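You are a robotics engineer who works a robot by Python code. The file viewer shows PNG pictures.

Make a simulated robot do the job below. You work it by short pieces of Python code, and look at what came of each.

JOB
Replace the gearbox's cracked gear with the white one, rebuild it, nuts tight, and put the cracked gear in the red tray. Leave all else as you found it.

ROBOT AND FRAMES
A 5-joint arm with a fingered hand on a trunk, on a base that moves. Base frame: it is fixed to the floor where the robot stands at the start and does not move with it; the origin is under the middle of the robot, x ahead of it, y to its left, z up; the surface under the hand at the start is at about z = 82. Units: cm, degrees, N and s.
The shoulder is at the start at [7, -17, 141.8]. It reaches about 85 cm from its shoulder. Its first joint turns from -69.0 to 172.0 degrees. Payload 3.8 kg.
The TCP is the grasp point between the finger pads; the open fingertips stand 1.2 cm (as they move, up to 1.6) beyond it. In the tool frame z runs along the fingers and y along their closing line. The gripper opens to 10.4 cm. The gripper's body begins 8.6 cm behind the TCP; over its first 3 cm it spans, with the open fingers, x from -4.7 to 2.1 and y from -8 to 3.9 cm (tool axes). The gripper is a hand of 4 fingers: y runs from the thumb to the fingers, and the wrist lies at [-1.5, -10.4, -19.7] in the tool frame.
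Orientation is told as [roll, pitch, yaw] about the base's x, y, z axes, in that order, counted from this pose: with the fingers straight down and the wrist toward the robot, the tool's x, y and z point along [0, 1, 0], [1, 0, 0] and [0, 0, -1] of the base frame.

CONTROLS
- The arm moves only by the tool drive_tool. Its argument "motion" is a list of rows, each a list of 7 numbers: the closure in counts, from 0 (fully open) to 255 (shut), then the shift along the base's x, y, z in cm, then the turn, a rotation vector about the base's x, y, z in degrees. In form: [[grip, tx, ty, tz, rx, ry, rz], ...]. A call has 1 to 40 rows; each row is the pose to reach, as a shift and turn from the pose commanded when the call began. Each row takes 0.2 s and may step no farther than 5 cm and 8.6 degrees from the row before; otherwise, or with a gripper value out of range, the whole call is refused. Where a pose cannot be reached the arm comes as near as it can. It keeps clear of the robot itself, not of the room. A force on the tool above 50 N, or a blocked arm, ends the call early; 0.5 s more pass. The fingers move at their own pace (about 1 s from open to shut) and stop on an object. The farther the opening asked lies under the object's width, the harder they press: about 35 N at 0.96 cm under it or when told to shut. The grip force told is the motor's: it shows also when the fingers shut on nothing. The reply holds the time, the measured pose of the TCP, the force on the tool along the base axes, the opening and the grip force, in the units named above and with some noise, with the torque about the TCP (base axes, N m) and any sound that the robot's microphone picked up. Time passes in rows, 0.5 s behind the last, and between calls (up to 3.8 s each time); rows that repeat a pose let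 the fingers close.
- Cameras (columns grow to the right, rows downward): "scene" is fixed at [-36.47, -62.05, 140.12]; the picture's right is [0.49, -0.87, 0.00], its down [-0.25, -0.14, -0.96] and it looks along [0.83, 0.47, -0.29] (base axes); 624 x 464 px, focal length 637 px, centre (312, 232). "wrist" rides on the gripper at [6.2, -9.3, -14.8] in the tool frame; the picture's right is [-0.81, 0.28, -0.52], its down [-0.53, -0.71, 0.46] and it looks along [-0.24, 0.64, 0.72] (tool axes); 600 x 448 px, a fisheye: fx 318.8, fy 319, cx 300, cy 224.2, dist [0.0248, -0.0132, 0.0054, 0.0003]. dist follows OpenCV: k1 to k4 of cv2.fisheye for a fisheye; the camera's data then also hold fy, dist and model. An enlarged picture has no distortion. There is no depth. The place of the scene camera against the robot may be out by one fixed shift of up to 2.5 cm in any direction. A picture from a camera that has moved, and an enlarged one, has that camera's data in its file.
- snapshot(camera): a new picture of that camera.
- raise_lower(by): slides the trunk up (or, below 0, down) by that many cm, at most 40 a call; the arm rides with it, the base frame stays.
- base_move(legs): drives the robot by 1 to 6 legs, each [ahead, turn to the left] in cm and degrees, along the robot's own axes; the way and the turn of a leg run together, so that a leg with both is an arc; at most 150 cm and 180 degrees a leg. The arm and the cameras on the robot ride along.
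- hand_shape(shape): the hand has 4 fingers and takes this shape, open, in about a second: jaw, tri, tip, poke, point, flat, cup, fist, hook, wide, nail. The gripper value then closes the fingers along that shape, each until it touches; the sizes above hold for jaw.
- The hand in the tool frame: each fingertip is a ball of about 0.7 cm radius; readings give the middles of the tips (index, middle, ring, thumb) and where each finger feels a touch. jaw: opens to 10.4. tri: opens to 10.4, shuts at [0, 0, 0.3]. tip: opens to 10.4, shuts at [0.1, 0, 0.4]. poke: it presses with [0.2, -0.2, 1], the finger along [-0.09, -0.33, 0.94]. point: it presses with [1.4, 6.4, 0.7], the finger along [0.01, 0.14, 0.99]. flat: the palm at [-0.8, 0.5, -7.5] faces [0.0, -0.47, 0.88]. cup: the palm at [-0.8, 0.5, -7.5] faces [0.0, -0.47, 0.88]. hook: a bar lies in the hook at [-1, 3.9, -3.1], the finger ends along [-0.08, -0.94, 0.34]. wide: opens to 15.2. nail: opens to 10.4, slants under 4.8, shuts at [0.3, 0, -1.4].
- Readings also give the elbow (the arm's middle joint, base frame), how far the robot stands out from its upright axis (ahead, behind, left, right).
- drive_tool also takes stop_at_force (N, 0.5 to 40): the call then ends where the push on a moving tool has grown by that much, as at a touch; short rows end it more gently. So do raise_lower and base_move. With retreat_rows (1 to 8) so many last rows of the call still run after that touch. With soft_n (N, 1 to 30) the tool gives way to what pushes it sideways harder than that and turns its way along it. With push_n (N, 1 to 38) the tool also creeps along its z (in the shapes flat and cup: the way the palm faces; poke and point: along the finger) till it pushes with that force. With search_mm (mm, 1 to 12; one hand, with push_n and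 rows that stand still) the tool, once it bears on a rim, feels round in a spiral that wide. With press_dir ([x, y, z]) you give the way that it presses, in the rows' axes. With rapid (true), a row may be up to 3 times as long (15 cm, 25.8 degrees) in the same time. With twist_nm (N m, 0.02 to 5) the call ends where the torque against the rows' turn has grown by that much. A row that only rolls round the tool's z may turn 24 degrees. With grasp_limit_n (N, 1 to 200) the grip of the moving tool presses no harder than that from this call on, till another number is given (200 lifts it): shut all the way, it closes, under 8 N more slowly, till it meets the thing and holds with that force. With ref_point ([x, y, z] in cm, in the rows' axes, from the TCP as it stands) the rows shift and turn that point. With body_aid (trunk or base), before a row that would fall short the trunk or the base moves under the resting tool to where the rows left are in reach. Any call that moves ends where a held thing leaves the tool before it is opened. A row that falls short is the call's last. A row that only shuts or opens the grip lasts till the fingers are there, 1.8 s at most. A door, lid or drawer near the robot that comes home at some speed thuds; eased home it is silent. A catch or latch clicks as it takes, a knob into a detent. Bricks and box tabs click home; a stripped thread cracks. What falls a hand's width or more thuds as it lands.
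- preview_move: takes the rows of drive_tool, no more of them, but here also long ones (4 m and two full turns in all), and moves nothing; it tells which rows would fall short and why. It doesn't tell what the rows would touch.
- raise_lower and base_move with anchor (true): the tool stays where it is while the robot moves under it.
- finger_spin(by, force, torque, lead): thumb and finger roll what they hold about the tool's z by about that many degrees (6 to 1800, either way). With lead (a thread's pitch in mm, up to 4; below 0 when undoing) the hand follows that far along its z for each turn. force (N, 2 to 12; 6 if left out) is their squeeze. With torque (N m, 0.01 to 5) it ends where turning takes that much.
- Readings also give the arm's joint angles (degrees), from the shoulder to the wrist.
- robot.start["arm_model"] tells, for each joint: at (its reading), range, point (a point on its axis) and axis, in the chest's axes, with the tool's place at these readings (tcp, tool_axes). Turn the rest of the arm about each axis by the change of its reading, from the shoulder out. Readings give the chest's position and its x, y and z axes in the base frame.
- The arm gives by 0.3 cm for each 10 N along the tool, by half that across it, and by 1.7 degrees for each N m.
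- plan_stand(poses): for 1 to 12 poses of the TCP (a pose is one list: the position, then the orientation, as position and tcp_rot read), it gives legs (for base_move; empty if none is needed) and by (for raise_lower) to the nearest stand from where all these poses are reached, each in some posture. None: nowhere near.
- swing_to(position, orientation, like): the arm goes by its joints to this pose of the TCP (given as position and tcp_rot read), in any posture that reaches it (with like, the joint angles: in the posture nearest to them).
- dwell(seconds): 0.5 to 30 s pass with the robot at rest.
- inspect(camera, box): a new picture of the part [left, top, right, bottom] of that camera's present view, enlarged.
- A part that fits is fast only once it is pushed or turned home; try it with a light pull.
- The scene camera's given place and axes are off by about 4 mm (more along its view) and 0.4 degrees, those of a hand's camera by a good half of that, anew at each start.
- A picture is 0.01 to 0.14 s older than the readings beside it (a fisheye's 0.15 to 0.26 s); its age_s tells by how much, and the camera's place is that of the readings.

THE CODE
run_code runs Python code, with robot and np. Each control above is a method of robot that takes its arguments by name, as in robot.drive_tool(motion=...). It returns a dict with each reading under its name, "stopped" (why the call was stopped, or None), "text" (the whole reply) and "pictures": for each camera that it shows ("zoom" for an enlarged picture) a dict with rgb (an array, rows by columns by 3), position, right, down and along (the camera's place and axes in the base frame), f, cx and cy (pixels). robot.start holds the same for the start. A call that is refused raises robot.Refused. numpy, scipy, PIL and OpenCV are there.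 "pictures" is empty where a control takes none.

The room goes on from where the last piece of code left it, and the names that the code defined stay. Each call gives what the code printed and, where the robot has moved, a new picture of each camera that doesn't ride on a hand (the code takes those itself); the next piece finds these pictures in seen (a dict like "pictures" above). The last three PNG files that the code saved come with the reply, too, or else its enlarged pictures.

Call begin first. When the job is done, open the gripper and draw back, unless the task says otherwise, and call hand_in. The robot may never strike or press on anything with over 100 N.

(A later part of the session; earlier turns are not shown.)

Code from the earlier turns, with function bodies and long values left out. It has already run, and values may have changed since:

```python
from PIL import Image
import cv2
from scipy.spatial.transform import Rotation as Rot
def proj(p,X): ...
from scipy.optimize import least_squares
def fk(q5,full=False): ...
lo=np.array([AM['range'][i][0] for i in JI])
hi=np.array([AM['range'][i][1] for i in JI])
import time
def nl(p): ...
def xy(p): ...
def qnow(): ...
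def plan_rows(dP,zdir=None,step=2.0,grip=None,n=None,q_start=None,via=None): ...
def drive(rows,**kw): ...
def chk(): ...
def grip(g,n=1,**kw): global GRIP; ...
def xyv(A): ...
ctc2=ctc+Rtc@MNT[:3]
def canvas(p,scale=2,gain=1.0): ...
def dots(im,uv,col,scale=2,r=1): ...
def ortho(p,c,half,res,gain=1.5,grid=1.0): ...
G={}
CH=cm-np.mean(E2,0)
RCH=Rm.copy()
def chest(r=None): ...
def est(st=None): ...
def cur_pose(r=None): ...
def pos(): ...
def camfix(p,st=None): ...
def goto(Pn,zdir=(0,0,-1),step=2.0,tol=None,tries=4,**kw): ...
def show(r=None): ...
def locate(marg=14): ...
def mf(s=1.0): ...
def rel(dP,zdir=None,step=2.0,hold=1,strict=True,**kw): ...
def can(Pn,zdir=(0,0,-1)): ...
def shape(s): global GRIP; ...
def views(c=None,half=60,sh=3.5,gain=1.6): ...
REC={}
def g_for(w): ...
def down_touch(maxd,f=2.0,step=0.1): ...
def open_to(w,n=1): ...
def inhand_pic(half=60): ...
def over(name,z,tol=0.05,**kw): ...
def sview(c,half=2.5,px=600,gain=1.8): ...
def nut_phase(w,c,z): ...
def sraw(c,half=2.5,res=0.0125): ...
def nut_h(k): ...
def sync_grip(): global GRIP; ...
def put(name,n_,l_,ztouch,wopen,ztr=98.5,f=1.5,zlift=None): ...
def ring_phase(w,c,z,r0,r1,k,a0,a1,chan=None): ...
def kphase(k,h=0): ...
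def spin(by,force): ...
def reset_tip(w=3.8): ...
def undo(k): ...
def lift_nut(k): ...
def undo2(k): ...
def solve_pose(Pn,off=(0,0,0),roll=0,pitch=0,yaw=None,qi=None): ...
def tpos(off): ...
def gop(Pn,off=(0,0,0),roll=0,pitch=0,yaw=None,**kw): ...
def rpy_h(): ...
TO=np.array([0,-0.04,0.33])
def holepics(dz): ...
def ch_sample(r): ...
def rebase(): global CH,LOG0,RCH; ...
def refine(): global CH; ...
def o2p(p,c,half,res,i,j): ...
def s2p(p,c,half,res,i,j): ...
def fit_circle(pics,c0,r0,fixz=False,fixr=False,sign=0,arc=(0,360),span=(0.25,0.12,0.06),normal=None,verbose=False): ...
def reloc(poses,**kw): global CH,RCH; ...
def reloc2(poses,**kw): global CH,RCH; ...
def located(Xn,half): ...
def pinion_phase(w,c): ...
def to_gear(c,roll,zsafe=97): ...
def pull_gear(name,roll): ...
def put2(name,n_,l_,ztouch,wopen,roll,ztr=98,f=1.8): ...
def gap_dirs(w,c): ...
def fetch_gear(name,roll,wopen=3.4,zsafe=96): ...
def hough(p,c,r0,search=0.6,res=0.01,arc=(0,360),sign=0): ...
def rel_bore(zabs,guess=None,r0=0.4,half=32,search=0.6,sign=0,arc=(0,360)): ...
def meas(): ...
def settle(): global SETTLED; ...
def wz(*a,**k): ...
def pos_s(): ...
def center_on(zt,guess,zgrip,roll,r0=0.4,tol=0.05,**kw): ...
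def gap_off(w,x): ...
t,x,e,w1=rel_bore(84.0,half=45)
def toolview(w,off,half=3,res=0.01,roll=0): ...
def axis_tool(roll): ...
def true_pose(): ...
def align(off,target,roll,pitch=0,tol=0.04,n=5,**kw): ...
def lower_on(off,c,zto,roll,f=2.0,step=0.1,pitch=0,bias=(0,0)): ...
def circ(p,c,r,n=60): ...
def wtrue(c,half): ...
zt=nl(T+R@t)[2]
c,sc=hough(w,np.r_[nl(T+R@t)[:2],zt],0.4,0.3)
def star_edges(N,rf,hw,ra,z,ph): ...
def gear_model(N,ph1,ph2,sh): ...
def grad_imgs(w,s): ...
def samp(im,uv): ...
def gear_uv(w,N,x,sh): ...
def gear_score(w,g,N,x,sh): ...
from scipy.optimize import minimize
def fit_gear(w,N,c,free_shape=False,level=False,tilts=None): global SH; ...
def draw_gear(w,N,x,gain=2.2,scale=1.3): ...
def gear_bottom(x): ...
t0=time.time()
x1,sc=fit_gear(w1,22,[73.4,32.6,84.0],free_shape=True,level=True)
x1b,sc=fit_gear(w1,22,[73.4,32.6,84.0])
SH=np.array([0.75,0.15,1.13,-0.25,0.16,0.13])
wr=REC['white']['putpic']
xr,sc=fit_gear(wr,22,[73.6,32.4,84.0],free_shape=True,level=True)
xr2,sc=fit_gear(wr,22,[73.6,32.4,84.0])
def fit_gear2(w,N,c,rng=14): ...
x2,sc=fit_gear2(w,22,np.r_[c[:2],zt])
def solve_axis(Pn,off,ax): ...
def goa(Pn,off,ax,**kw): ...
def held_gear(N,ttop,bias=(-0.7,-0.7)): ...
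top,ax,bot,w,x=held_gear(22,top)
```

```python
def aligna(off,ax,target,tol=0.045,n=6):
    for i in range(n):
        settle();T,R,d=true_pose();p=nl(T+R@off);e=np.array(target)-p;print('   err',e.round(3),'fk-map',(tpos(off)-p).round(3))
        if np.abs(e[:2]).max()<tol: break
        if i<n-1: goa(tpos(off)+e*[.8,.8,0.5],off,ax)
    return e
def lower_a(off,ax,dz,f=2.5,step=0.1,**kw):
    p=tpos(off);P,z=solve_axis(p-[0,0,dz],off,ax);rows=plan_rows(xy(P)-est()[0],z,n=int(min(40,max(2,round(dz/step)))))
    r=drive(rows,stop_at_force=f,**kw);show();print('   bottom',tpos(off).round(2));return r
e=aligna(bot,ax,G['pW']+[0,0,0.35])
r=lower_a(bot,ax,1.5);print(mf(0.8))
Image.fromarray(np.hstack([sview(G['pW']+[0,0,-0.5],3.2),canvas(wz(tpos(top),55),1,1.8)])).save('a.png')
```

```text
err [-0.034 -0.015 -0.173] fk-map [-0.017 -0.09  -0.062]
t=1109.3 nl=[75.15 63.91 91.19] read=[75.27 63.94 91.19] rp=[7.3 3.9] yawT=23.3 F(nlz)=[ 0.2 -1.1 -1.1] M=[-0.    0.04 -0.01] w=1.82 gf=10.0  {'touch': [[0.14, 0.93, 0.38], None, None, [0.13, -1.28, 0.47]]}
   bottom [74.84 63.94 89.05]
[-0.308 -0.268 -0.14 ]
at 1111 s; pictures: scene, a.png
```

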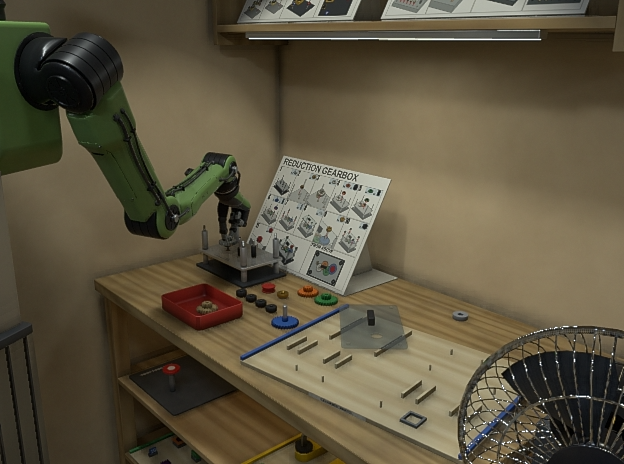

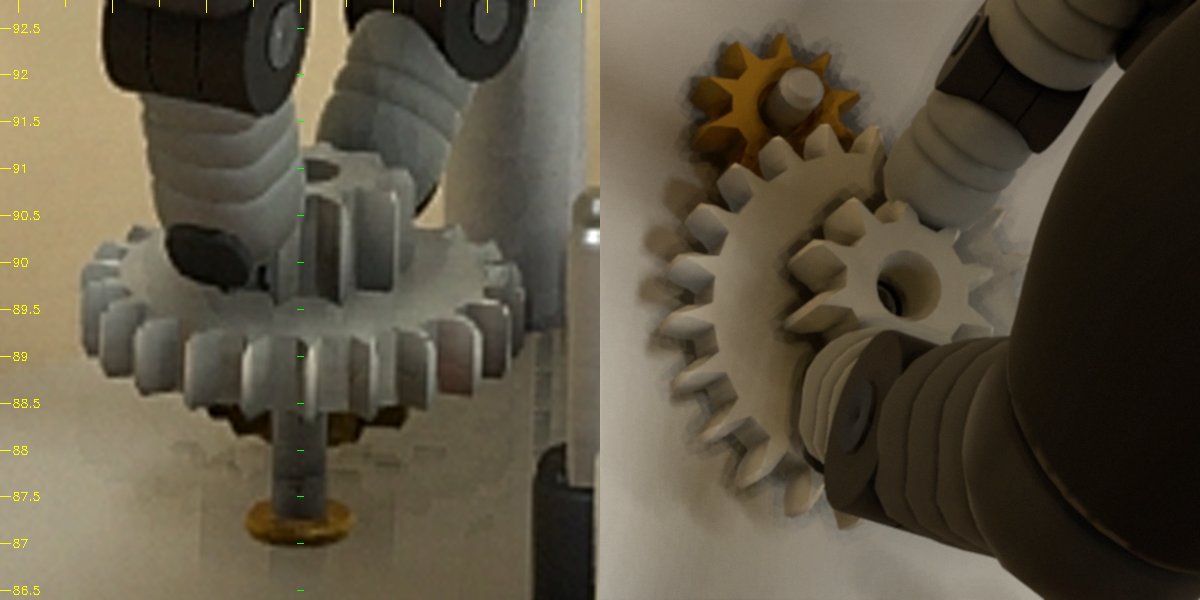

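```python
r=lower_a(bot,ax,2.0,f=2.5,step=0.08);print(mf(0.8))
Image.fromarray(np.hstack([sview(G['pW']+[0,0,-1.5],3.2),canvas(wz(tpos(top),55),1,1.8)])).save('a.png')
```

```text
t=1114.2 nl=[75.23 63.87 90.35] read=[75.16 63.93 90.27] rp=[7.3 3.8] yawT=23.2 F(nlz)=[-0.2 -0.2  1. ] M=[-0.02  0.02 -0.02] w=1.62 gf=10.1 STOP: stopped in row 15: the force on the tool changed by as much as was asked; the commanded pose now lies on the row's line, as far along as the tool got {'touch': [[0.11, 1.03, 0.38], None, None, [0.09, -1.29, 0.54]], 'stopped in row 15': "the force on the tool changed by as much as was asked; the commanded pose now lies on the row's line, as far along as the tool got"}
   bottom [74.93 63.9  88.21]
[-0.421  0.382  1.   ]
at 1116 s; pictures: scene, a.png
```

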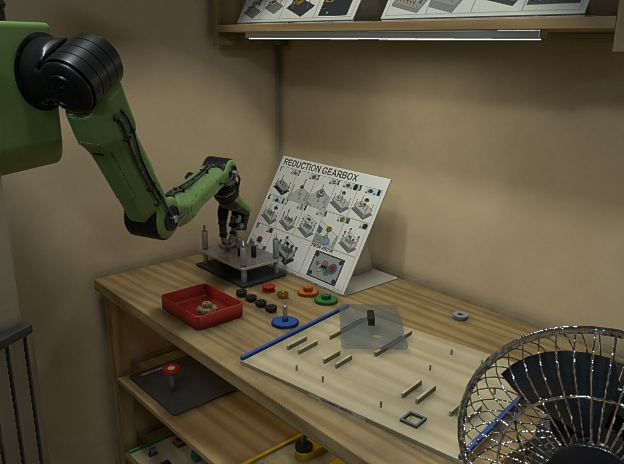

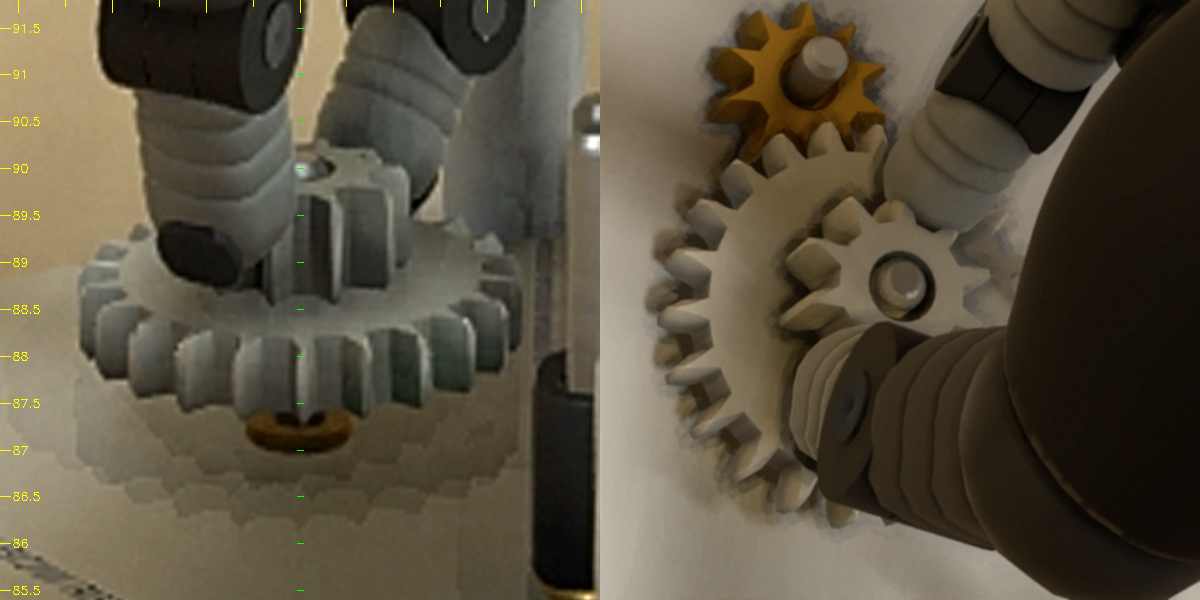

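```python
open_to(3.1,3);show()
w,T,R=wtrue(G['pW']+[0.7,1,-1],55)
Image.fromarray(np.hstack([sview(G['pW']+[0,0,-1.5],3.2),canvas(w,1,1.8),ortho(w,[76.1,65.7,88.25],2.1,0.007,1.8)[:600,:600]])).save('a.png')
```

```text
t=1117.1 nl=[75.19 63.85 90.27] read=[75.18 63.91 90.22] rp=[7.3 3.8] yawT=23.2 F(nlz)=[0.5 0.3 0. ] M=[ 0.03  0.   -0.02] w=3.46 gf=0.0  {'mean force': [0.01, 0.21, 0.35]}
at 1118 s; pictures: scene, a.png
```

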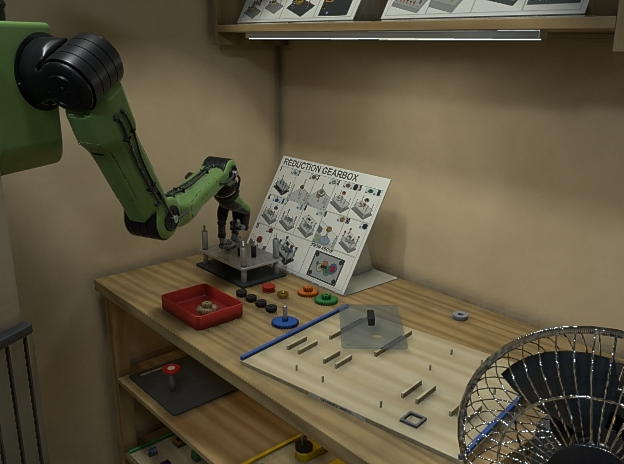

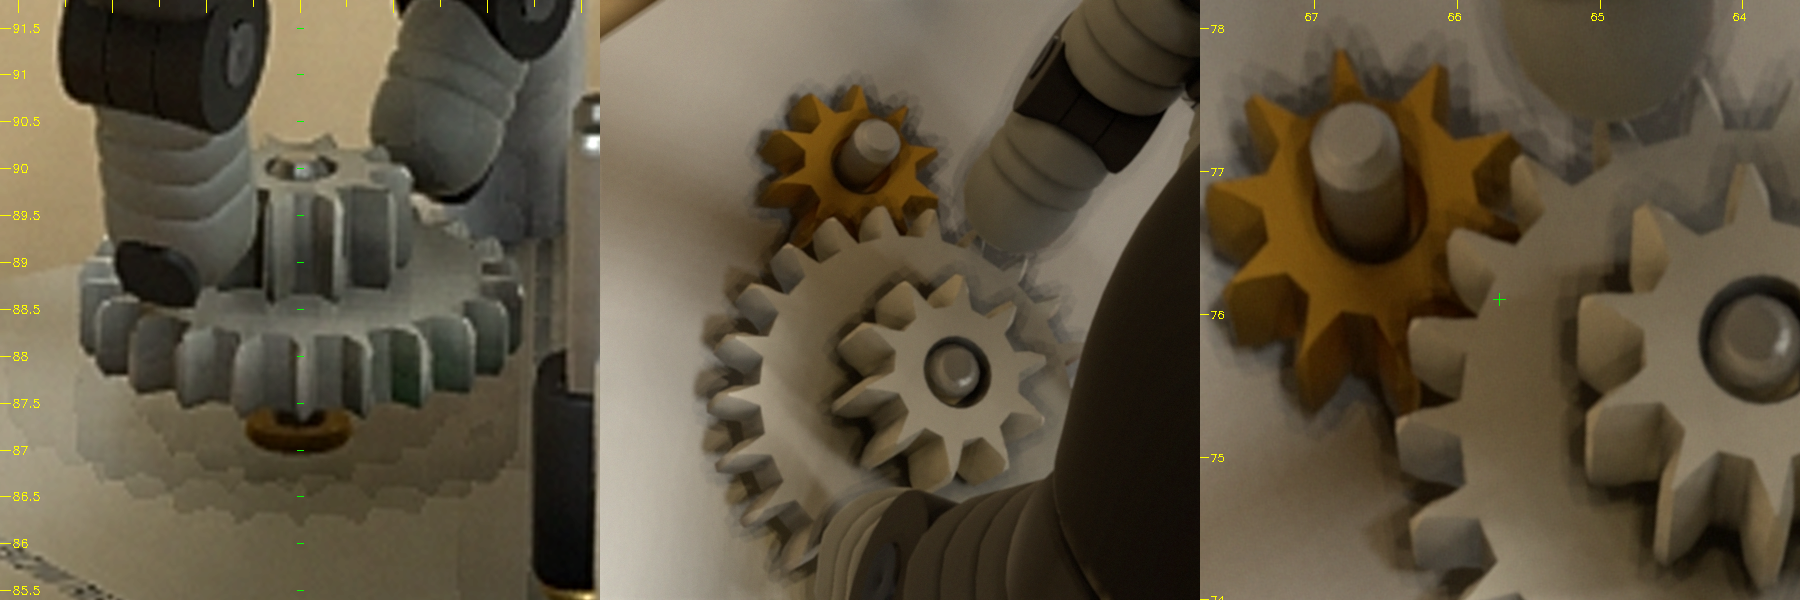

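```python
gop([74.91,63.97,89.78],TO,roll=-7,pitch=0,tol=0.06,stop_at_force=2.5);show()
r=spin(10,3)
open_to(3.1,2)
w,T,R=wtrue(G['pW']+[0.7,1,-1],55)
Image.fromarray(np.hstack([sview(G['pW']+[0,0,-1.5],3.2),canvas(w,1,1.8),ortho(w,[76.1,65.7,88.25],2.1,0.007,1.8)[:600,:600]])).save('a.png')
```

```text
t=1119.6 nl=[74.95 63.88 90.13] read=[75.05 63.93 90.25] rp=[ 6.8 -0. ] yawT=24.6 F(nlz)=[ 0.3 -0.2 -0.3] M=[0. 0. 0.] w=3.47 gf=0.0  
   spin 10 3 -> 6.0 2 it turns too hard, or the strokes slip, at about 0.01 N m  pos [74.97 63.91 90.09] w 2.73
at 1129 s; pictures: scene, a.png
```

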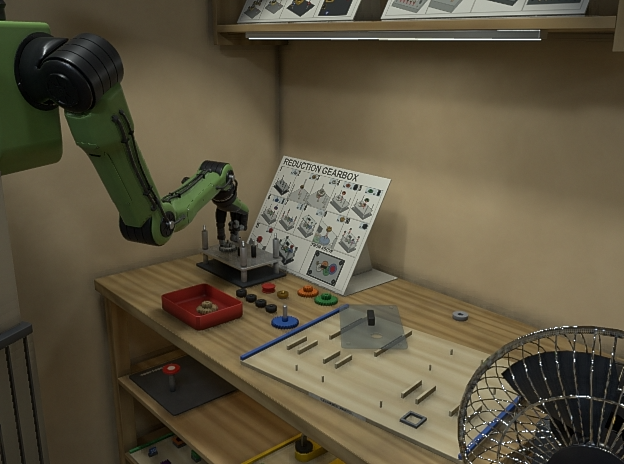

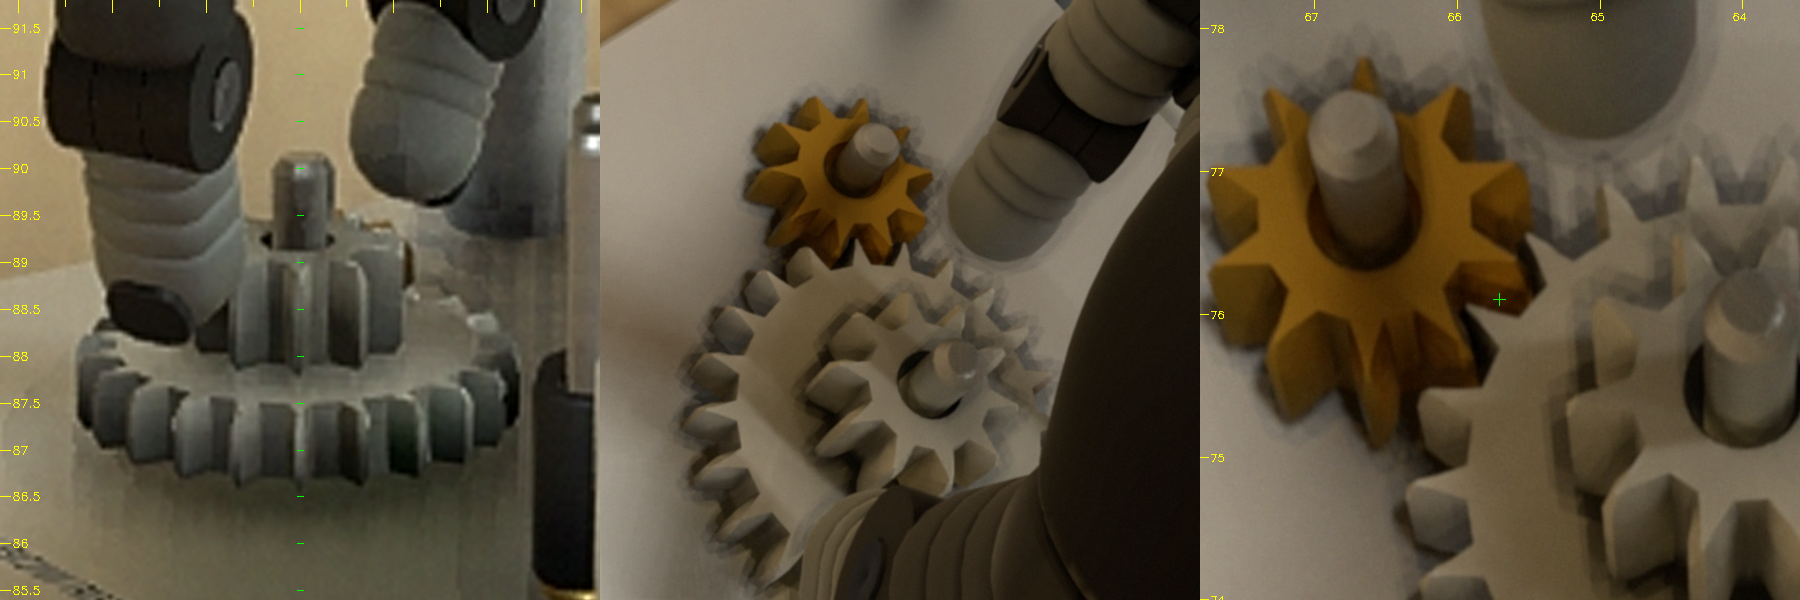

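```python
def fetch(name,N,roll,zg=83.68):
    g=REC[name]['put'];c=np.array([g[0],g[1],83.98])
    gop([c[0],c[1],96.5],TO,roll=roll,step=2.5);open_to(3.3,1);gop([c[0],c[1],85.5],TO,roll=roll,step=1.5,tol=0.1)
    w,x=center_on(83.98,c,zg,roll);print('off',gap_off(w,x))
    r=grip(255,3,grasp_limit_n=10);show();settle();T,R=est();t=R.T@(xy(np.r_[x[:2],83.98])-T)
    p=tpos(TO);gop(p+[0,0,1.5],TO,roll=roll,step=0.3);gop(p+[0,0,5],TO,roll=roll,step=1);show()
    return held_gear(N,t)
rel([0,0,3],step=0.6);p=pos();goto([p[0],p[1],98])
top,ax,bot,w,x=fetch('orange',24,-4)
Image.fromarray(np.hstack([draw_gear(w,24,x,scale=1),sview(tpos(top),3.2)])).save('a.png')
```

```text
rel [0.028 0.076] 0.5 [79.54 36.81 83.68]
   rel [0.037 0.059] 0.49 [79.56 36.87 83.7 ]
   rel [-0.008 -0.039] 0.51 [79.54 36.92 83.62]
off 13.84676295700119
t=1144.4 nl=[79.63 36.95 84.03] read=[79.68 36.83 83.95] rp=[ 4.1 -0. ] yawT=-13.2 F(nlz)=[-0.2  1.1 -0.3] M=[-0.01  0.01 -0.01] w=2.26 gf=4.6  {'mean force': [-0.09, 0.29, 0.57], 'touch': [[0.01, 1.2, 0.39], None, None, [-0.12, -0.96, 0.23]]}
t=1147.7 nl=[79.72 36.9  89.13] read=[79.81 36.94 89.09] rp=[ 4. -0.] yawT=-16.6 F(nlz)=[-0.3 -0.4  0.3] M=[-0.    0.04  0.  ] w=2.26 gf=4.5  {'touch': [[-0.16, 1.23, 0.22], None, None, [-0.12, -0.93, 0.24]]}
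   gear tilt [0.6 0.7] score 0.44 top [-0.5   0.11  0.01] bot [-0.63  0.08  2.01]
at 1148 s; pictures: scene, a.png
```

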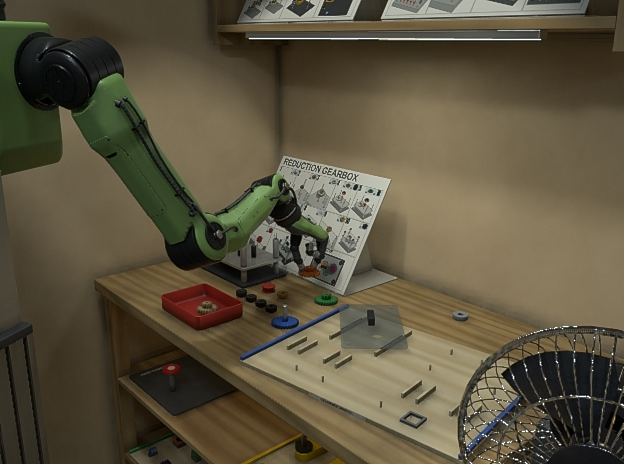

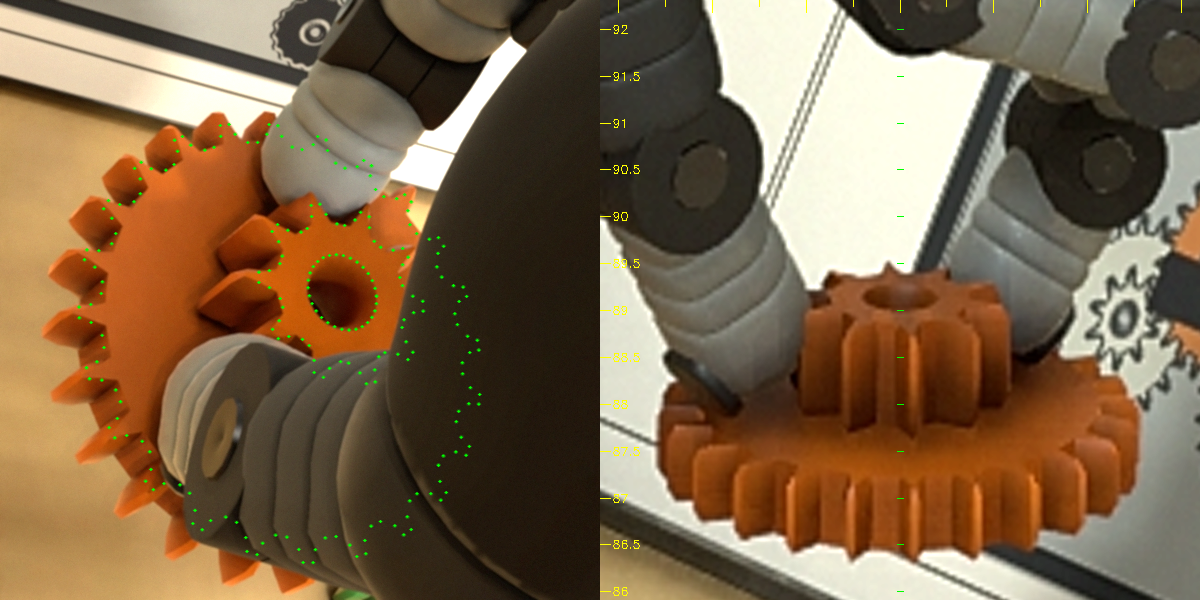

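```python
goa([79.6,37.0,82.7],bot,ax,step=1.0);r=lower_a(bot,ax,1.1,f=1.8)
c=tpos(top);open_to(3.4,2);rel([0,0,1.6],step=0.5);REC['orange']['put']=c
def choose_roll(c,gap,rolls,zg=83.68):
    best=[]
    for ro in rolls:
        P,z,q,B=solve_pose([c[0],c[1],zg],TO,roll=ro);y=np.degrees(np.arctan2(B[1,1],B[0,1]))+19.45
        best.append((abs((y-gap+18)%36-18),ro))
    return min(best)
def fetch(name,N,rolls,zg=83.68):
    g=REC[name]['put'];c=np.array([g[0],g[1],83.98]);r0=float(np.mean(rolls))
    if np.linalg.norm(pos()[:2]-c[:2])>2: gop([c[0],c[1],96.5],TO,roll=r0,step=2.5)
    open_to(3.3,1);gop([c[0],c[1],85.6],TO,roll=r0,step=1.5,tol=0.1)
    settle();t,x,e,w=rel_bore(83.98,c,half=45);xg,sc=fit_gear(w,N,x[:3],level=True);gap=(xg[5]+18)%36
    err,roll=choose_roll(x,gap,rolls);print('centre',x,'gap',gap,'roll',roll,'err',err)
    if err>5: return None
    gop([x[0],x[1],85.4],TO,roll=roll)
    w,x=center_on(83.98,x[:3],zg,roll);print('off',(rpy_h()[2]-gap+18)%36-18)
    r=grip(255,3,grasp_limit_n=10);show();settle();T,R=est();t=R.T@(xy(np.r_[x[:2],83.98])-T)
    p=tpos(TO);gop(p+[0,0,1.5],TO,roll=roll,step=0.3);gop(p+[0,0,5],TO,roll=roll,step=1);show()
    return held_gear(N,t)
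o=fetch('orange',24,np.arange(-14,1.1,1))
if o:
    top,ax,bot,w,x=o
    Image.fromarray(np.hstack([draw_gear(w,24,x,scale=1),sview(tpos(top),3.2)])).save('a.png')
```

```text
t=1152.2 nl=[79.7 37.5 84.1] read=[79.66 37.53 83.87] rp=[ 3.7 -1. ] yawT=-10.6 F(nlz)=[-0.5 -0.3  0.3] M=[ 0.01 -0.01 -0.02] w=1.95 gf=5.3 STOP: stopped in row 10: the force on the tool changed by as much as was asked; the commanded pose now lies on the row's line, as far along as the tool got {'touch': [[-0.09, 1.09, 0.34], None, None, [0.0, -1.01, 0.45]], 'stopped in row 10': "the force on the tool changed by as much as was asked; the commanded pose now lies on the row's line, as far along as the tool got"}
   bottom [79.72 36.99 82.06]
centre [79.641 37.029 83.98   0.402] gap 8.384798925122467 roll -14.0 err 3.59882281075231
   rel [-0.039  0.005] 0.73 [79.66 37.05 83.72]
off 3.6152010748775325
t=1165.2 nl=[79.64 36.94 84.02] read=[79.72 36.83 83.95] rp=[14.  0.] yawT=-24.0 F(nlz)=[0.1 0.  1.7] M=[ 0.02 -0.    0.03] w=2.22 gf=4.8  {'mean force': [0.09, 0.13, 0.7], 'touch': [[0.24, 1.13, 0.42], None, None, [-0.03, -1.24, 0.47]]}
t=1168.6 nl=[79.64 36.91 89.  ] read=[79.73 37.   89.04] rp=[13.9 -0.1] yawT=-27.3 F(nlz)=[-0.2  0.5 -0.8] M=[-0.01 -0.03 -0.04] w=2.3 gf=5.1  {'touch': [[0.2, 1.13, 0.41], None, None, [0.09, -1.24, 0.25]]}
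   gear tilt [ 0.9 -0.1] score 0.54 top [ 0.04 -0.07  0.07] bot [-0.42 -0.08  2.02]
at 1169 s; pictures: scene, a.png
```

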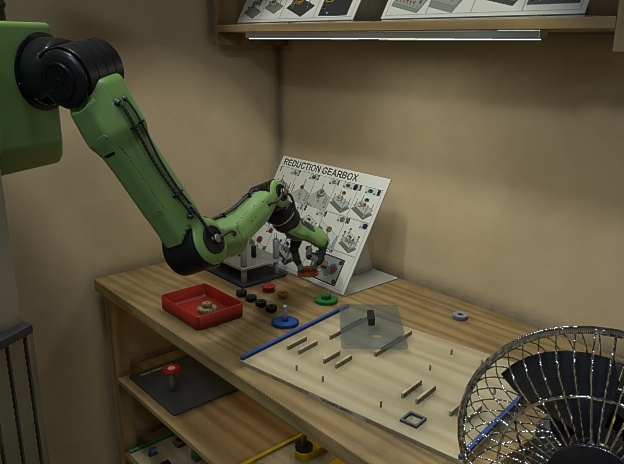

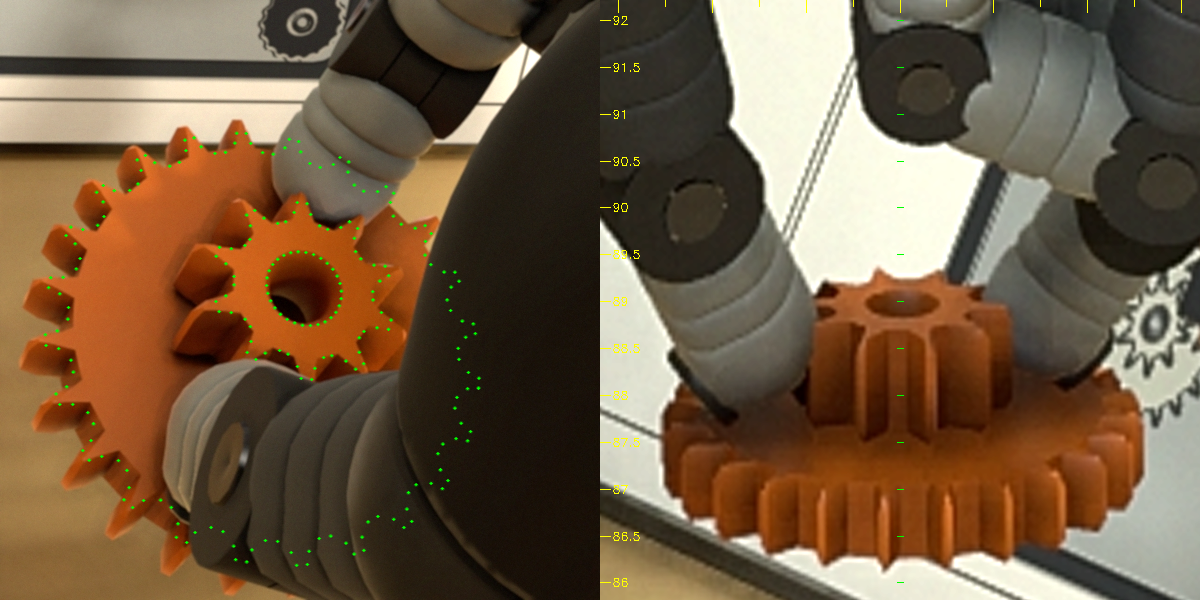

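```python
print(G)
print(pos(), rpy_h())
```

```text
{'FL': array([70.909, 68.755, 94.085]), 'BL': array([80.862, 68.793, 94.131]), 'FR': array([71.037, 51.152, 94.051]), 'BR': array([80.986, 51.22 , 94.117]), 'knob': array([76.773, 54.875, 95.019]), 'shaft': array([76.79, 54.95, 94.72]), 'tan': array([74.909, 63.973, 89.259]), 'orange': array([76.891, 61.183, 90.244]), 'green': array([74.85 , 58.224, 91.248]), 'blue': array([76.801, 54.874, 94.72 ]), 'tan2': array([74.858, 63.964, 89.259]), 'brass': array([76.741, 66.627, 88.25 ]), 'pW': array([74.91, 63.97, 90.1 ]), 'pO': array([76.9 , 61.19, 91.1 ]), 'pG': array([74.82, 58.19, 91.95]), 'pB': array([76.75, 54.89, 91.93])}
[79.709 36.951 89.079] [-14.01  -0.16 -27.33]
at 1169 s; pictures: none, as the robot has not moved
```

```python
p=tpos(TO)
gop([p[0],p[1],98],TO,roll=-14,step=2);show()
gop([G['pO'][0],G['pO'][1]-8,98],TO,roll=-14,step=2.5);show()
gop([G['pO'][0],G['pO'][1],97],TO,roll=-14,step=2);show()
top2,ax2,bot2,w,x=held_gear(24,top)
print(top,bot)
views(G['pO']+[0,0,2])
```

```text
t=1170.6 nl=[79.7  36.85 98.33] read=[79.83 36.86 98.32] rp=[13.8  0.1] yawT=-34.3 F(nlz)=[-0.3  0.1 -0.7] M=[ 0.    0.02 -0.03] w=2.3 gf=5.2  {'touch': [[0.13, 1.15, 0.42], None, None, [0.09, -1.13, 0.29]]}
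t=1172.4 nl=[76.94 53.14 98.34] read=[77.   53.17 98.2 ] rp=[14.1  0.1] yawT=-2.8 F(nlz)=[ 0.2 -0.3  0. ] M=[-0.01  0.01  0.  ] w=2.3 gf=4.4  {'touch': [[0.15, 1.12, 0.39], None, None, [0.06, -1.21, 0.3]]}
t=1174.0 nl=[76.93 61.23 97.22] read=[76.95 61.18 97.17] rp=[14.2 -0.2] yawT=9.7 F(nlz)=[ 0.2  0.5 -0.7] M=[ 0.02 -0.02  0.  ] w=2.29 gf=3.8  {'touch': [[0.19, 1.07, 0.41], None, None, [0.06, -1.28, 0.34]]}
   gear tilt [ 1.4 -0.4] score 0.49 top [-0.01 -0.05  0.06] bot [-0.45 -0.04  2.01]
[ 0.038 -0.068  0.072] [-0.416 -0.084  2.02 ]
at 1175 s; pictures: scene, a.png
```

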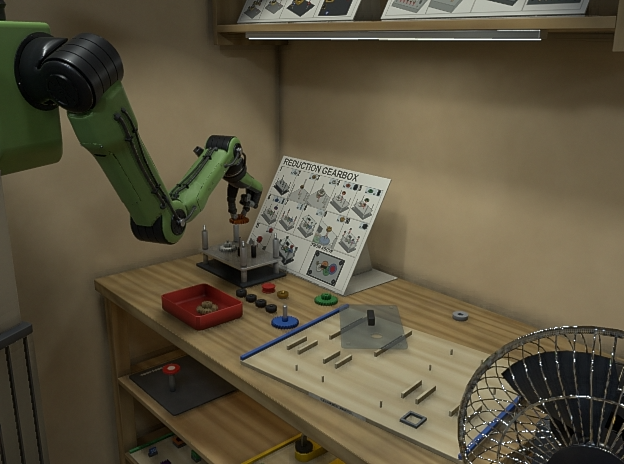

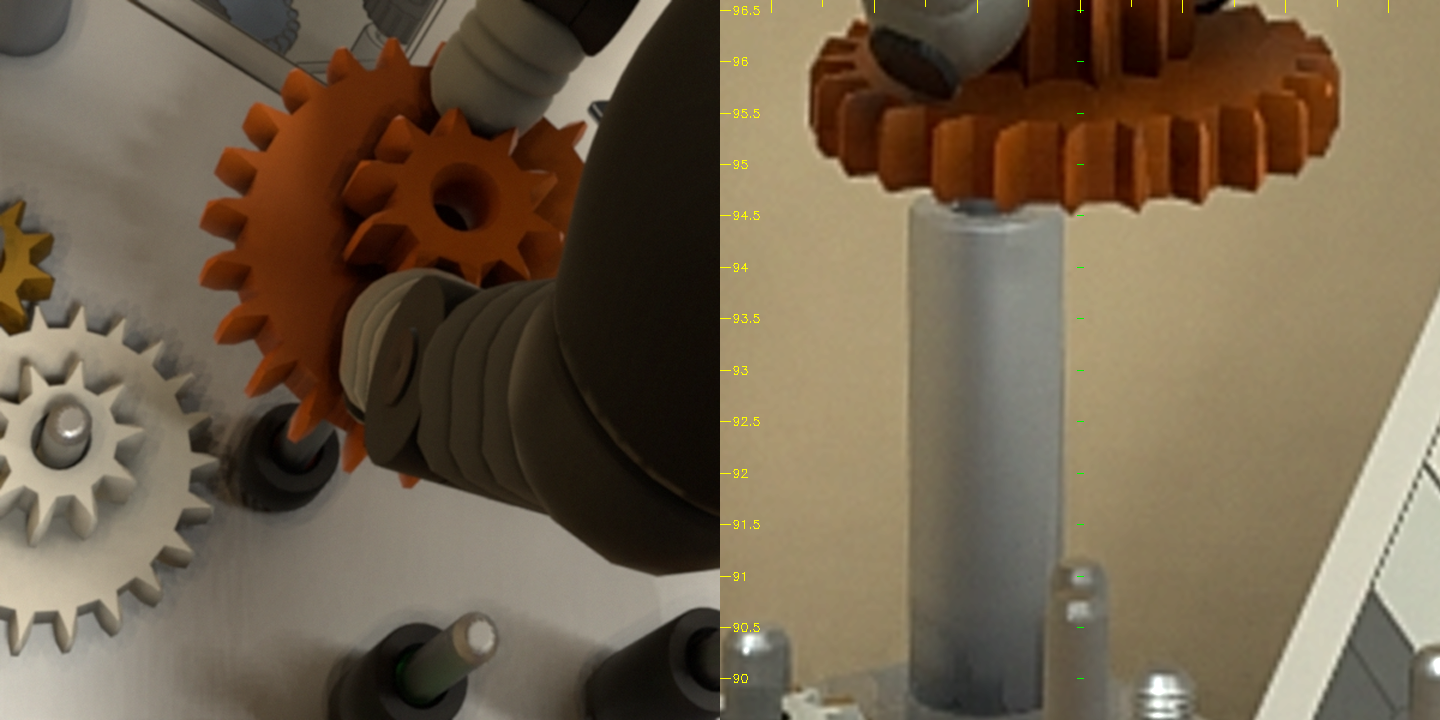

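```python
top=(top+2*top2)/3;bot=(bot+2*bot2)/3;ax=(bot-top)/2
goa(G['pO']+[0,0,1.5],bot,ax,step=1);show()
top2,ax2,bot2,w,x=held_gear(24,top)
top=(top+top2)/2;bot=(bot+bot2)/2;ax=(bot-top)/2
goa(G['pO']+[0,0,0.4],bot,ax,step=0.4)
e=aligna(bot,ax,G['pO']+[0,0,0.35]);show()
views(G['pO']+[0,0,0.5])
```

```text
t=1175.8 nl=[76.99 61.15 94.66] read=[76.92 61.22 94.55] rp=[12.8  0.3] yawT=11.1 F(nlz)=[-0.   0.9 -0.1] M=[-0.04  0.04  0.  ] w=2.31 gf=4.8  {'touch': [[0.23, 1.12, 0.42], None, None, [0.11, -1.25, 0.25]]}
   gear tilt [-0.2  0.7] score 0.48 top [ 0.06 -0.04  0.08] bot [-0.38 -0.06  2.03]
   err [ 0.012 -0.043 -0.009] fk-map [ 0.083 -0.012  0.122]
t=1178.0 nl=[77.03 61.18 93.64] read=[77.06 61.14 93.52] rp=[13.  -0.2] yawT=11.1 F(nlz)=[ 0.  -0.3 -0.3] M=[-0.02 -0.02 -0.01] w=2.31 gf=4.0  {'mean force': [-0.19, -0.08, 0.2], 'touch': [[0.26, 1.11, 0.38], None, None, [0.05, -1.23, 0.34]]}
at 1178 s; pictures: scene, a.png
```

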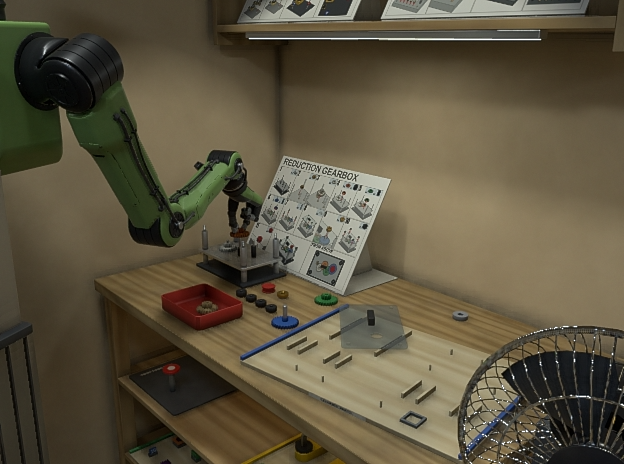

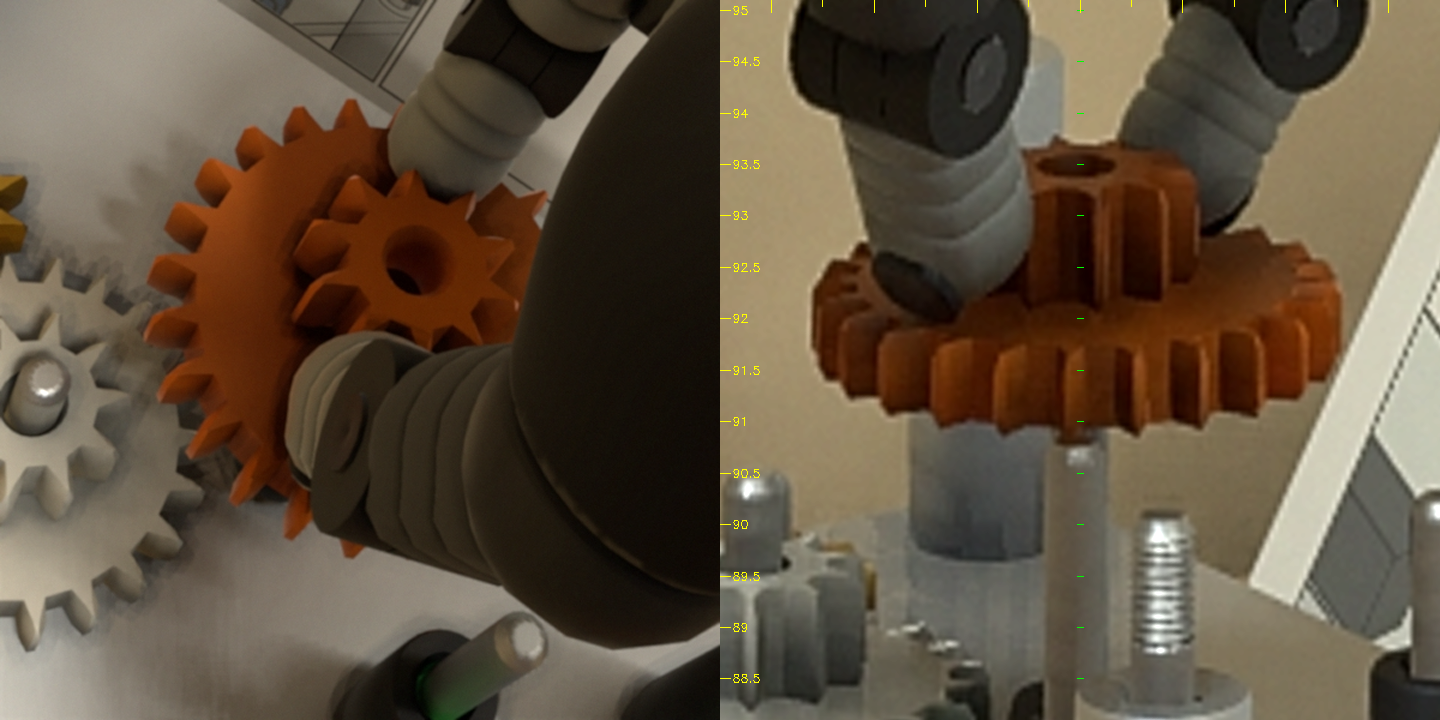

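```python
r=lower_a(bot,ax,1.5)
views(G['pO']+[0,0,-0.5])
```

```text
t=1181.5 nl=[76.86 61.09 92.05] read=[76.84 61.18 92.15] rp=[13. -0.] yawT=11.1 F(nlz)=[0.4 0.  0.8] M=[ 0.02 -0.    0.02] w=2.31 gf=4.4  {'touch': [[0.16, 1.1, 0.38], None, None, [0.15, -1.09, 0.25]]}
   bottom [76.8  61.13 89.99]
at 1182 s; pictures: scene, a.png
```

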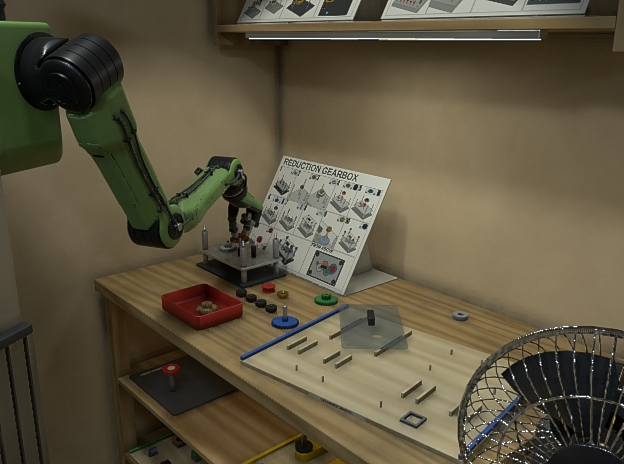

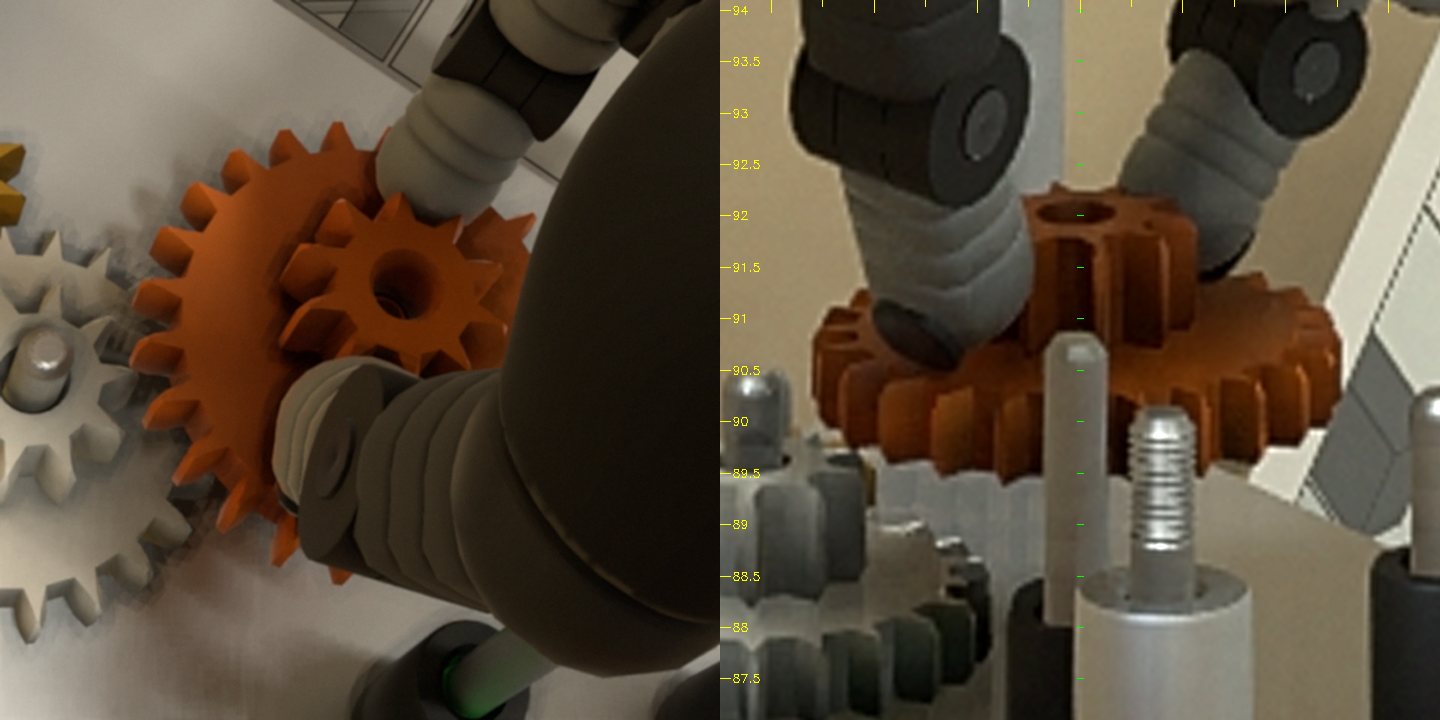

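```python
r=lower_a(bot,ax,1.7,f=2.0)
print(mf(0.6))
views(G['pO']+[-1,1.4,-1.5])
```

```text
t=1185.9 nl=[76.99 61.15 90.42] read=[76.95 60.99 90.35] rp=[13.  -0.1] yawT=11.1 F(nlz)=[ 0.4 -0.2 -0.6] M=[0.02 0.03 0.  ] w=2.29 gf=4.1  {'touch': [[0.27, 1.04, 0.38], None, None, [0.12, -1.31, 0.26]]}
   bottom [76.93 61.19 88.35]
[ 0.084  0.093 -0.26 ]
at 1187 s; pictures: scene, a.png
```

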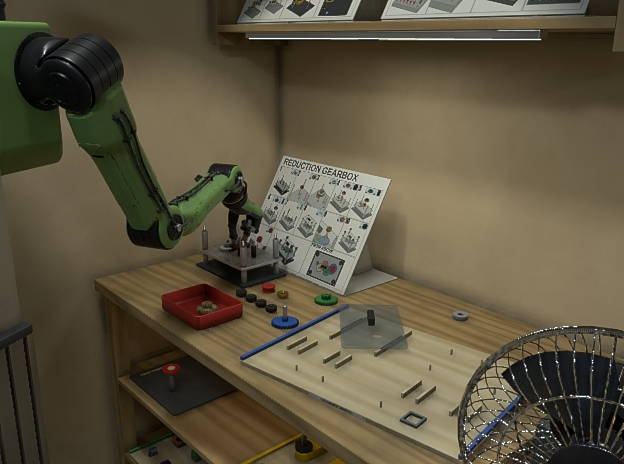

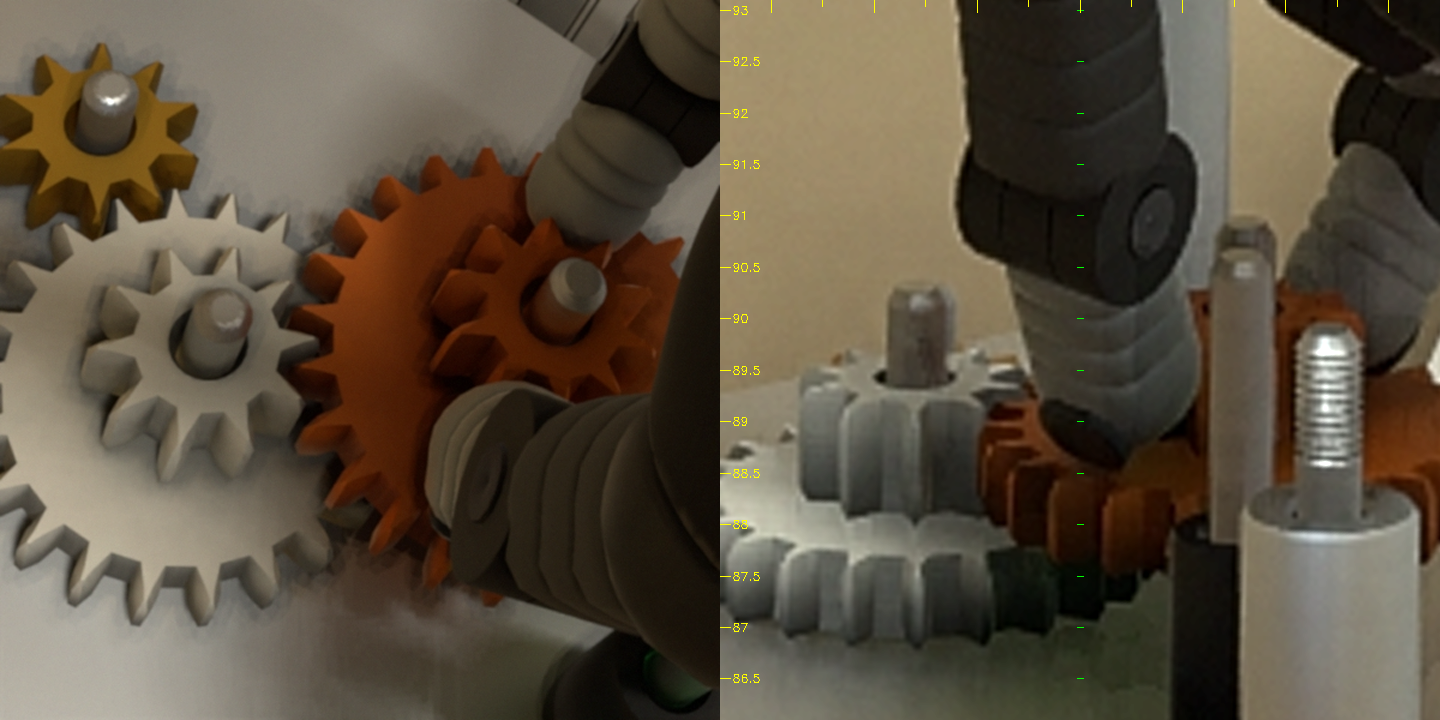

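```python
open_to(3.1,2);show()
p=tpos(TO);ro=rpy_h()[0]
gop(p+[0,0,2],TO,roll=ro,step=0.5);gop(p+[0,0,7.5],TO,roll=ro,step=1.5);show()
views(G['pO']+[-1,1.0,-1.5])
```

```text
t=1188.6 nl=[76.93 61.22 90.41] read=[76.99 61.18 90.34] rp=[12.8 -0.2] yawT=11.4 F(nlz)=[-0.1  0.2 -0.2] M=[-0.01 -0.   -0.02] w=3.29 gf=0.0  {'mean force': [-0.04, 0.04, 0.02]}
t=1191.0 nl=[77.   61.26 97.9 ] read=[77.02 61.24 97.91] rp=[12.8 -0.1] yawT=11.4 F(nlz)=[-0.3 -0.3 -0.7] M=[-0.01  0.01  0.03] w=3.3 gf=0.0
at 1192 s; pictures: scene, a.png
```

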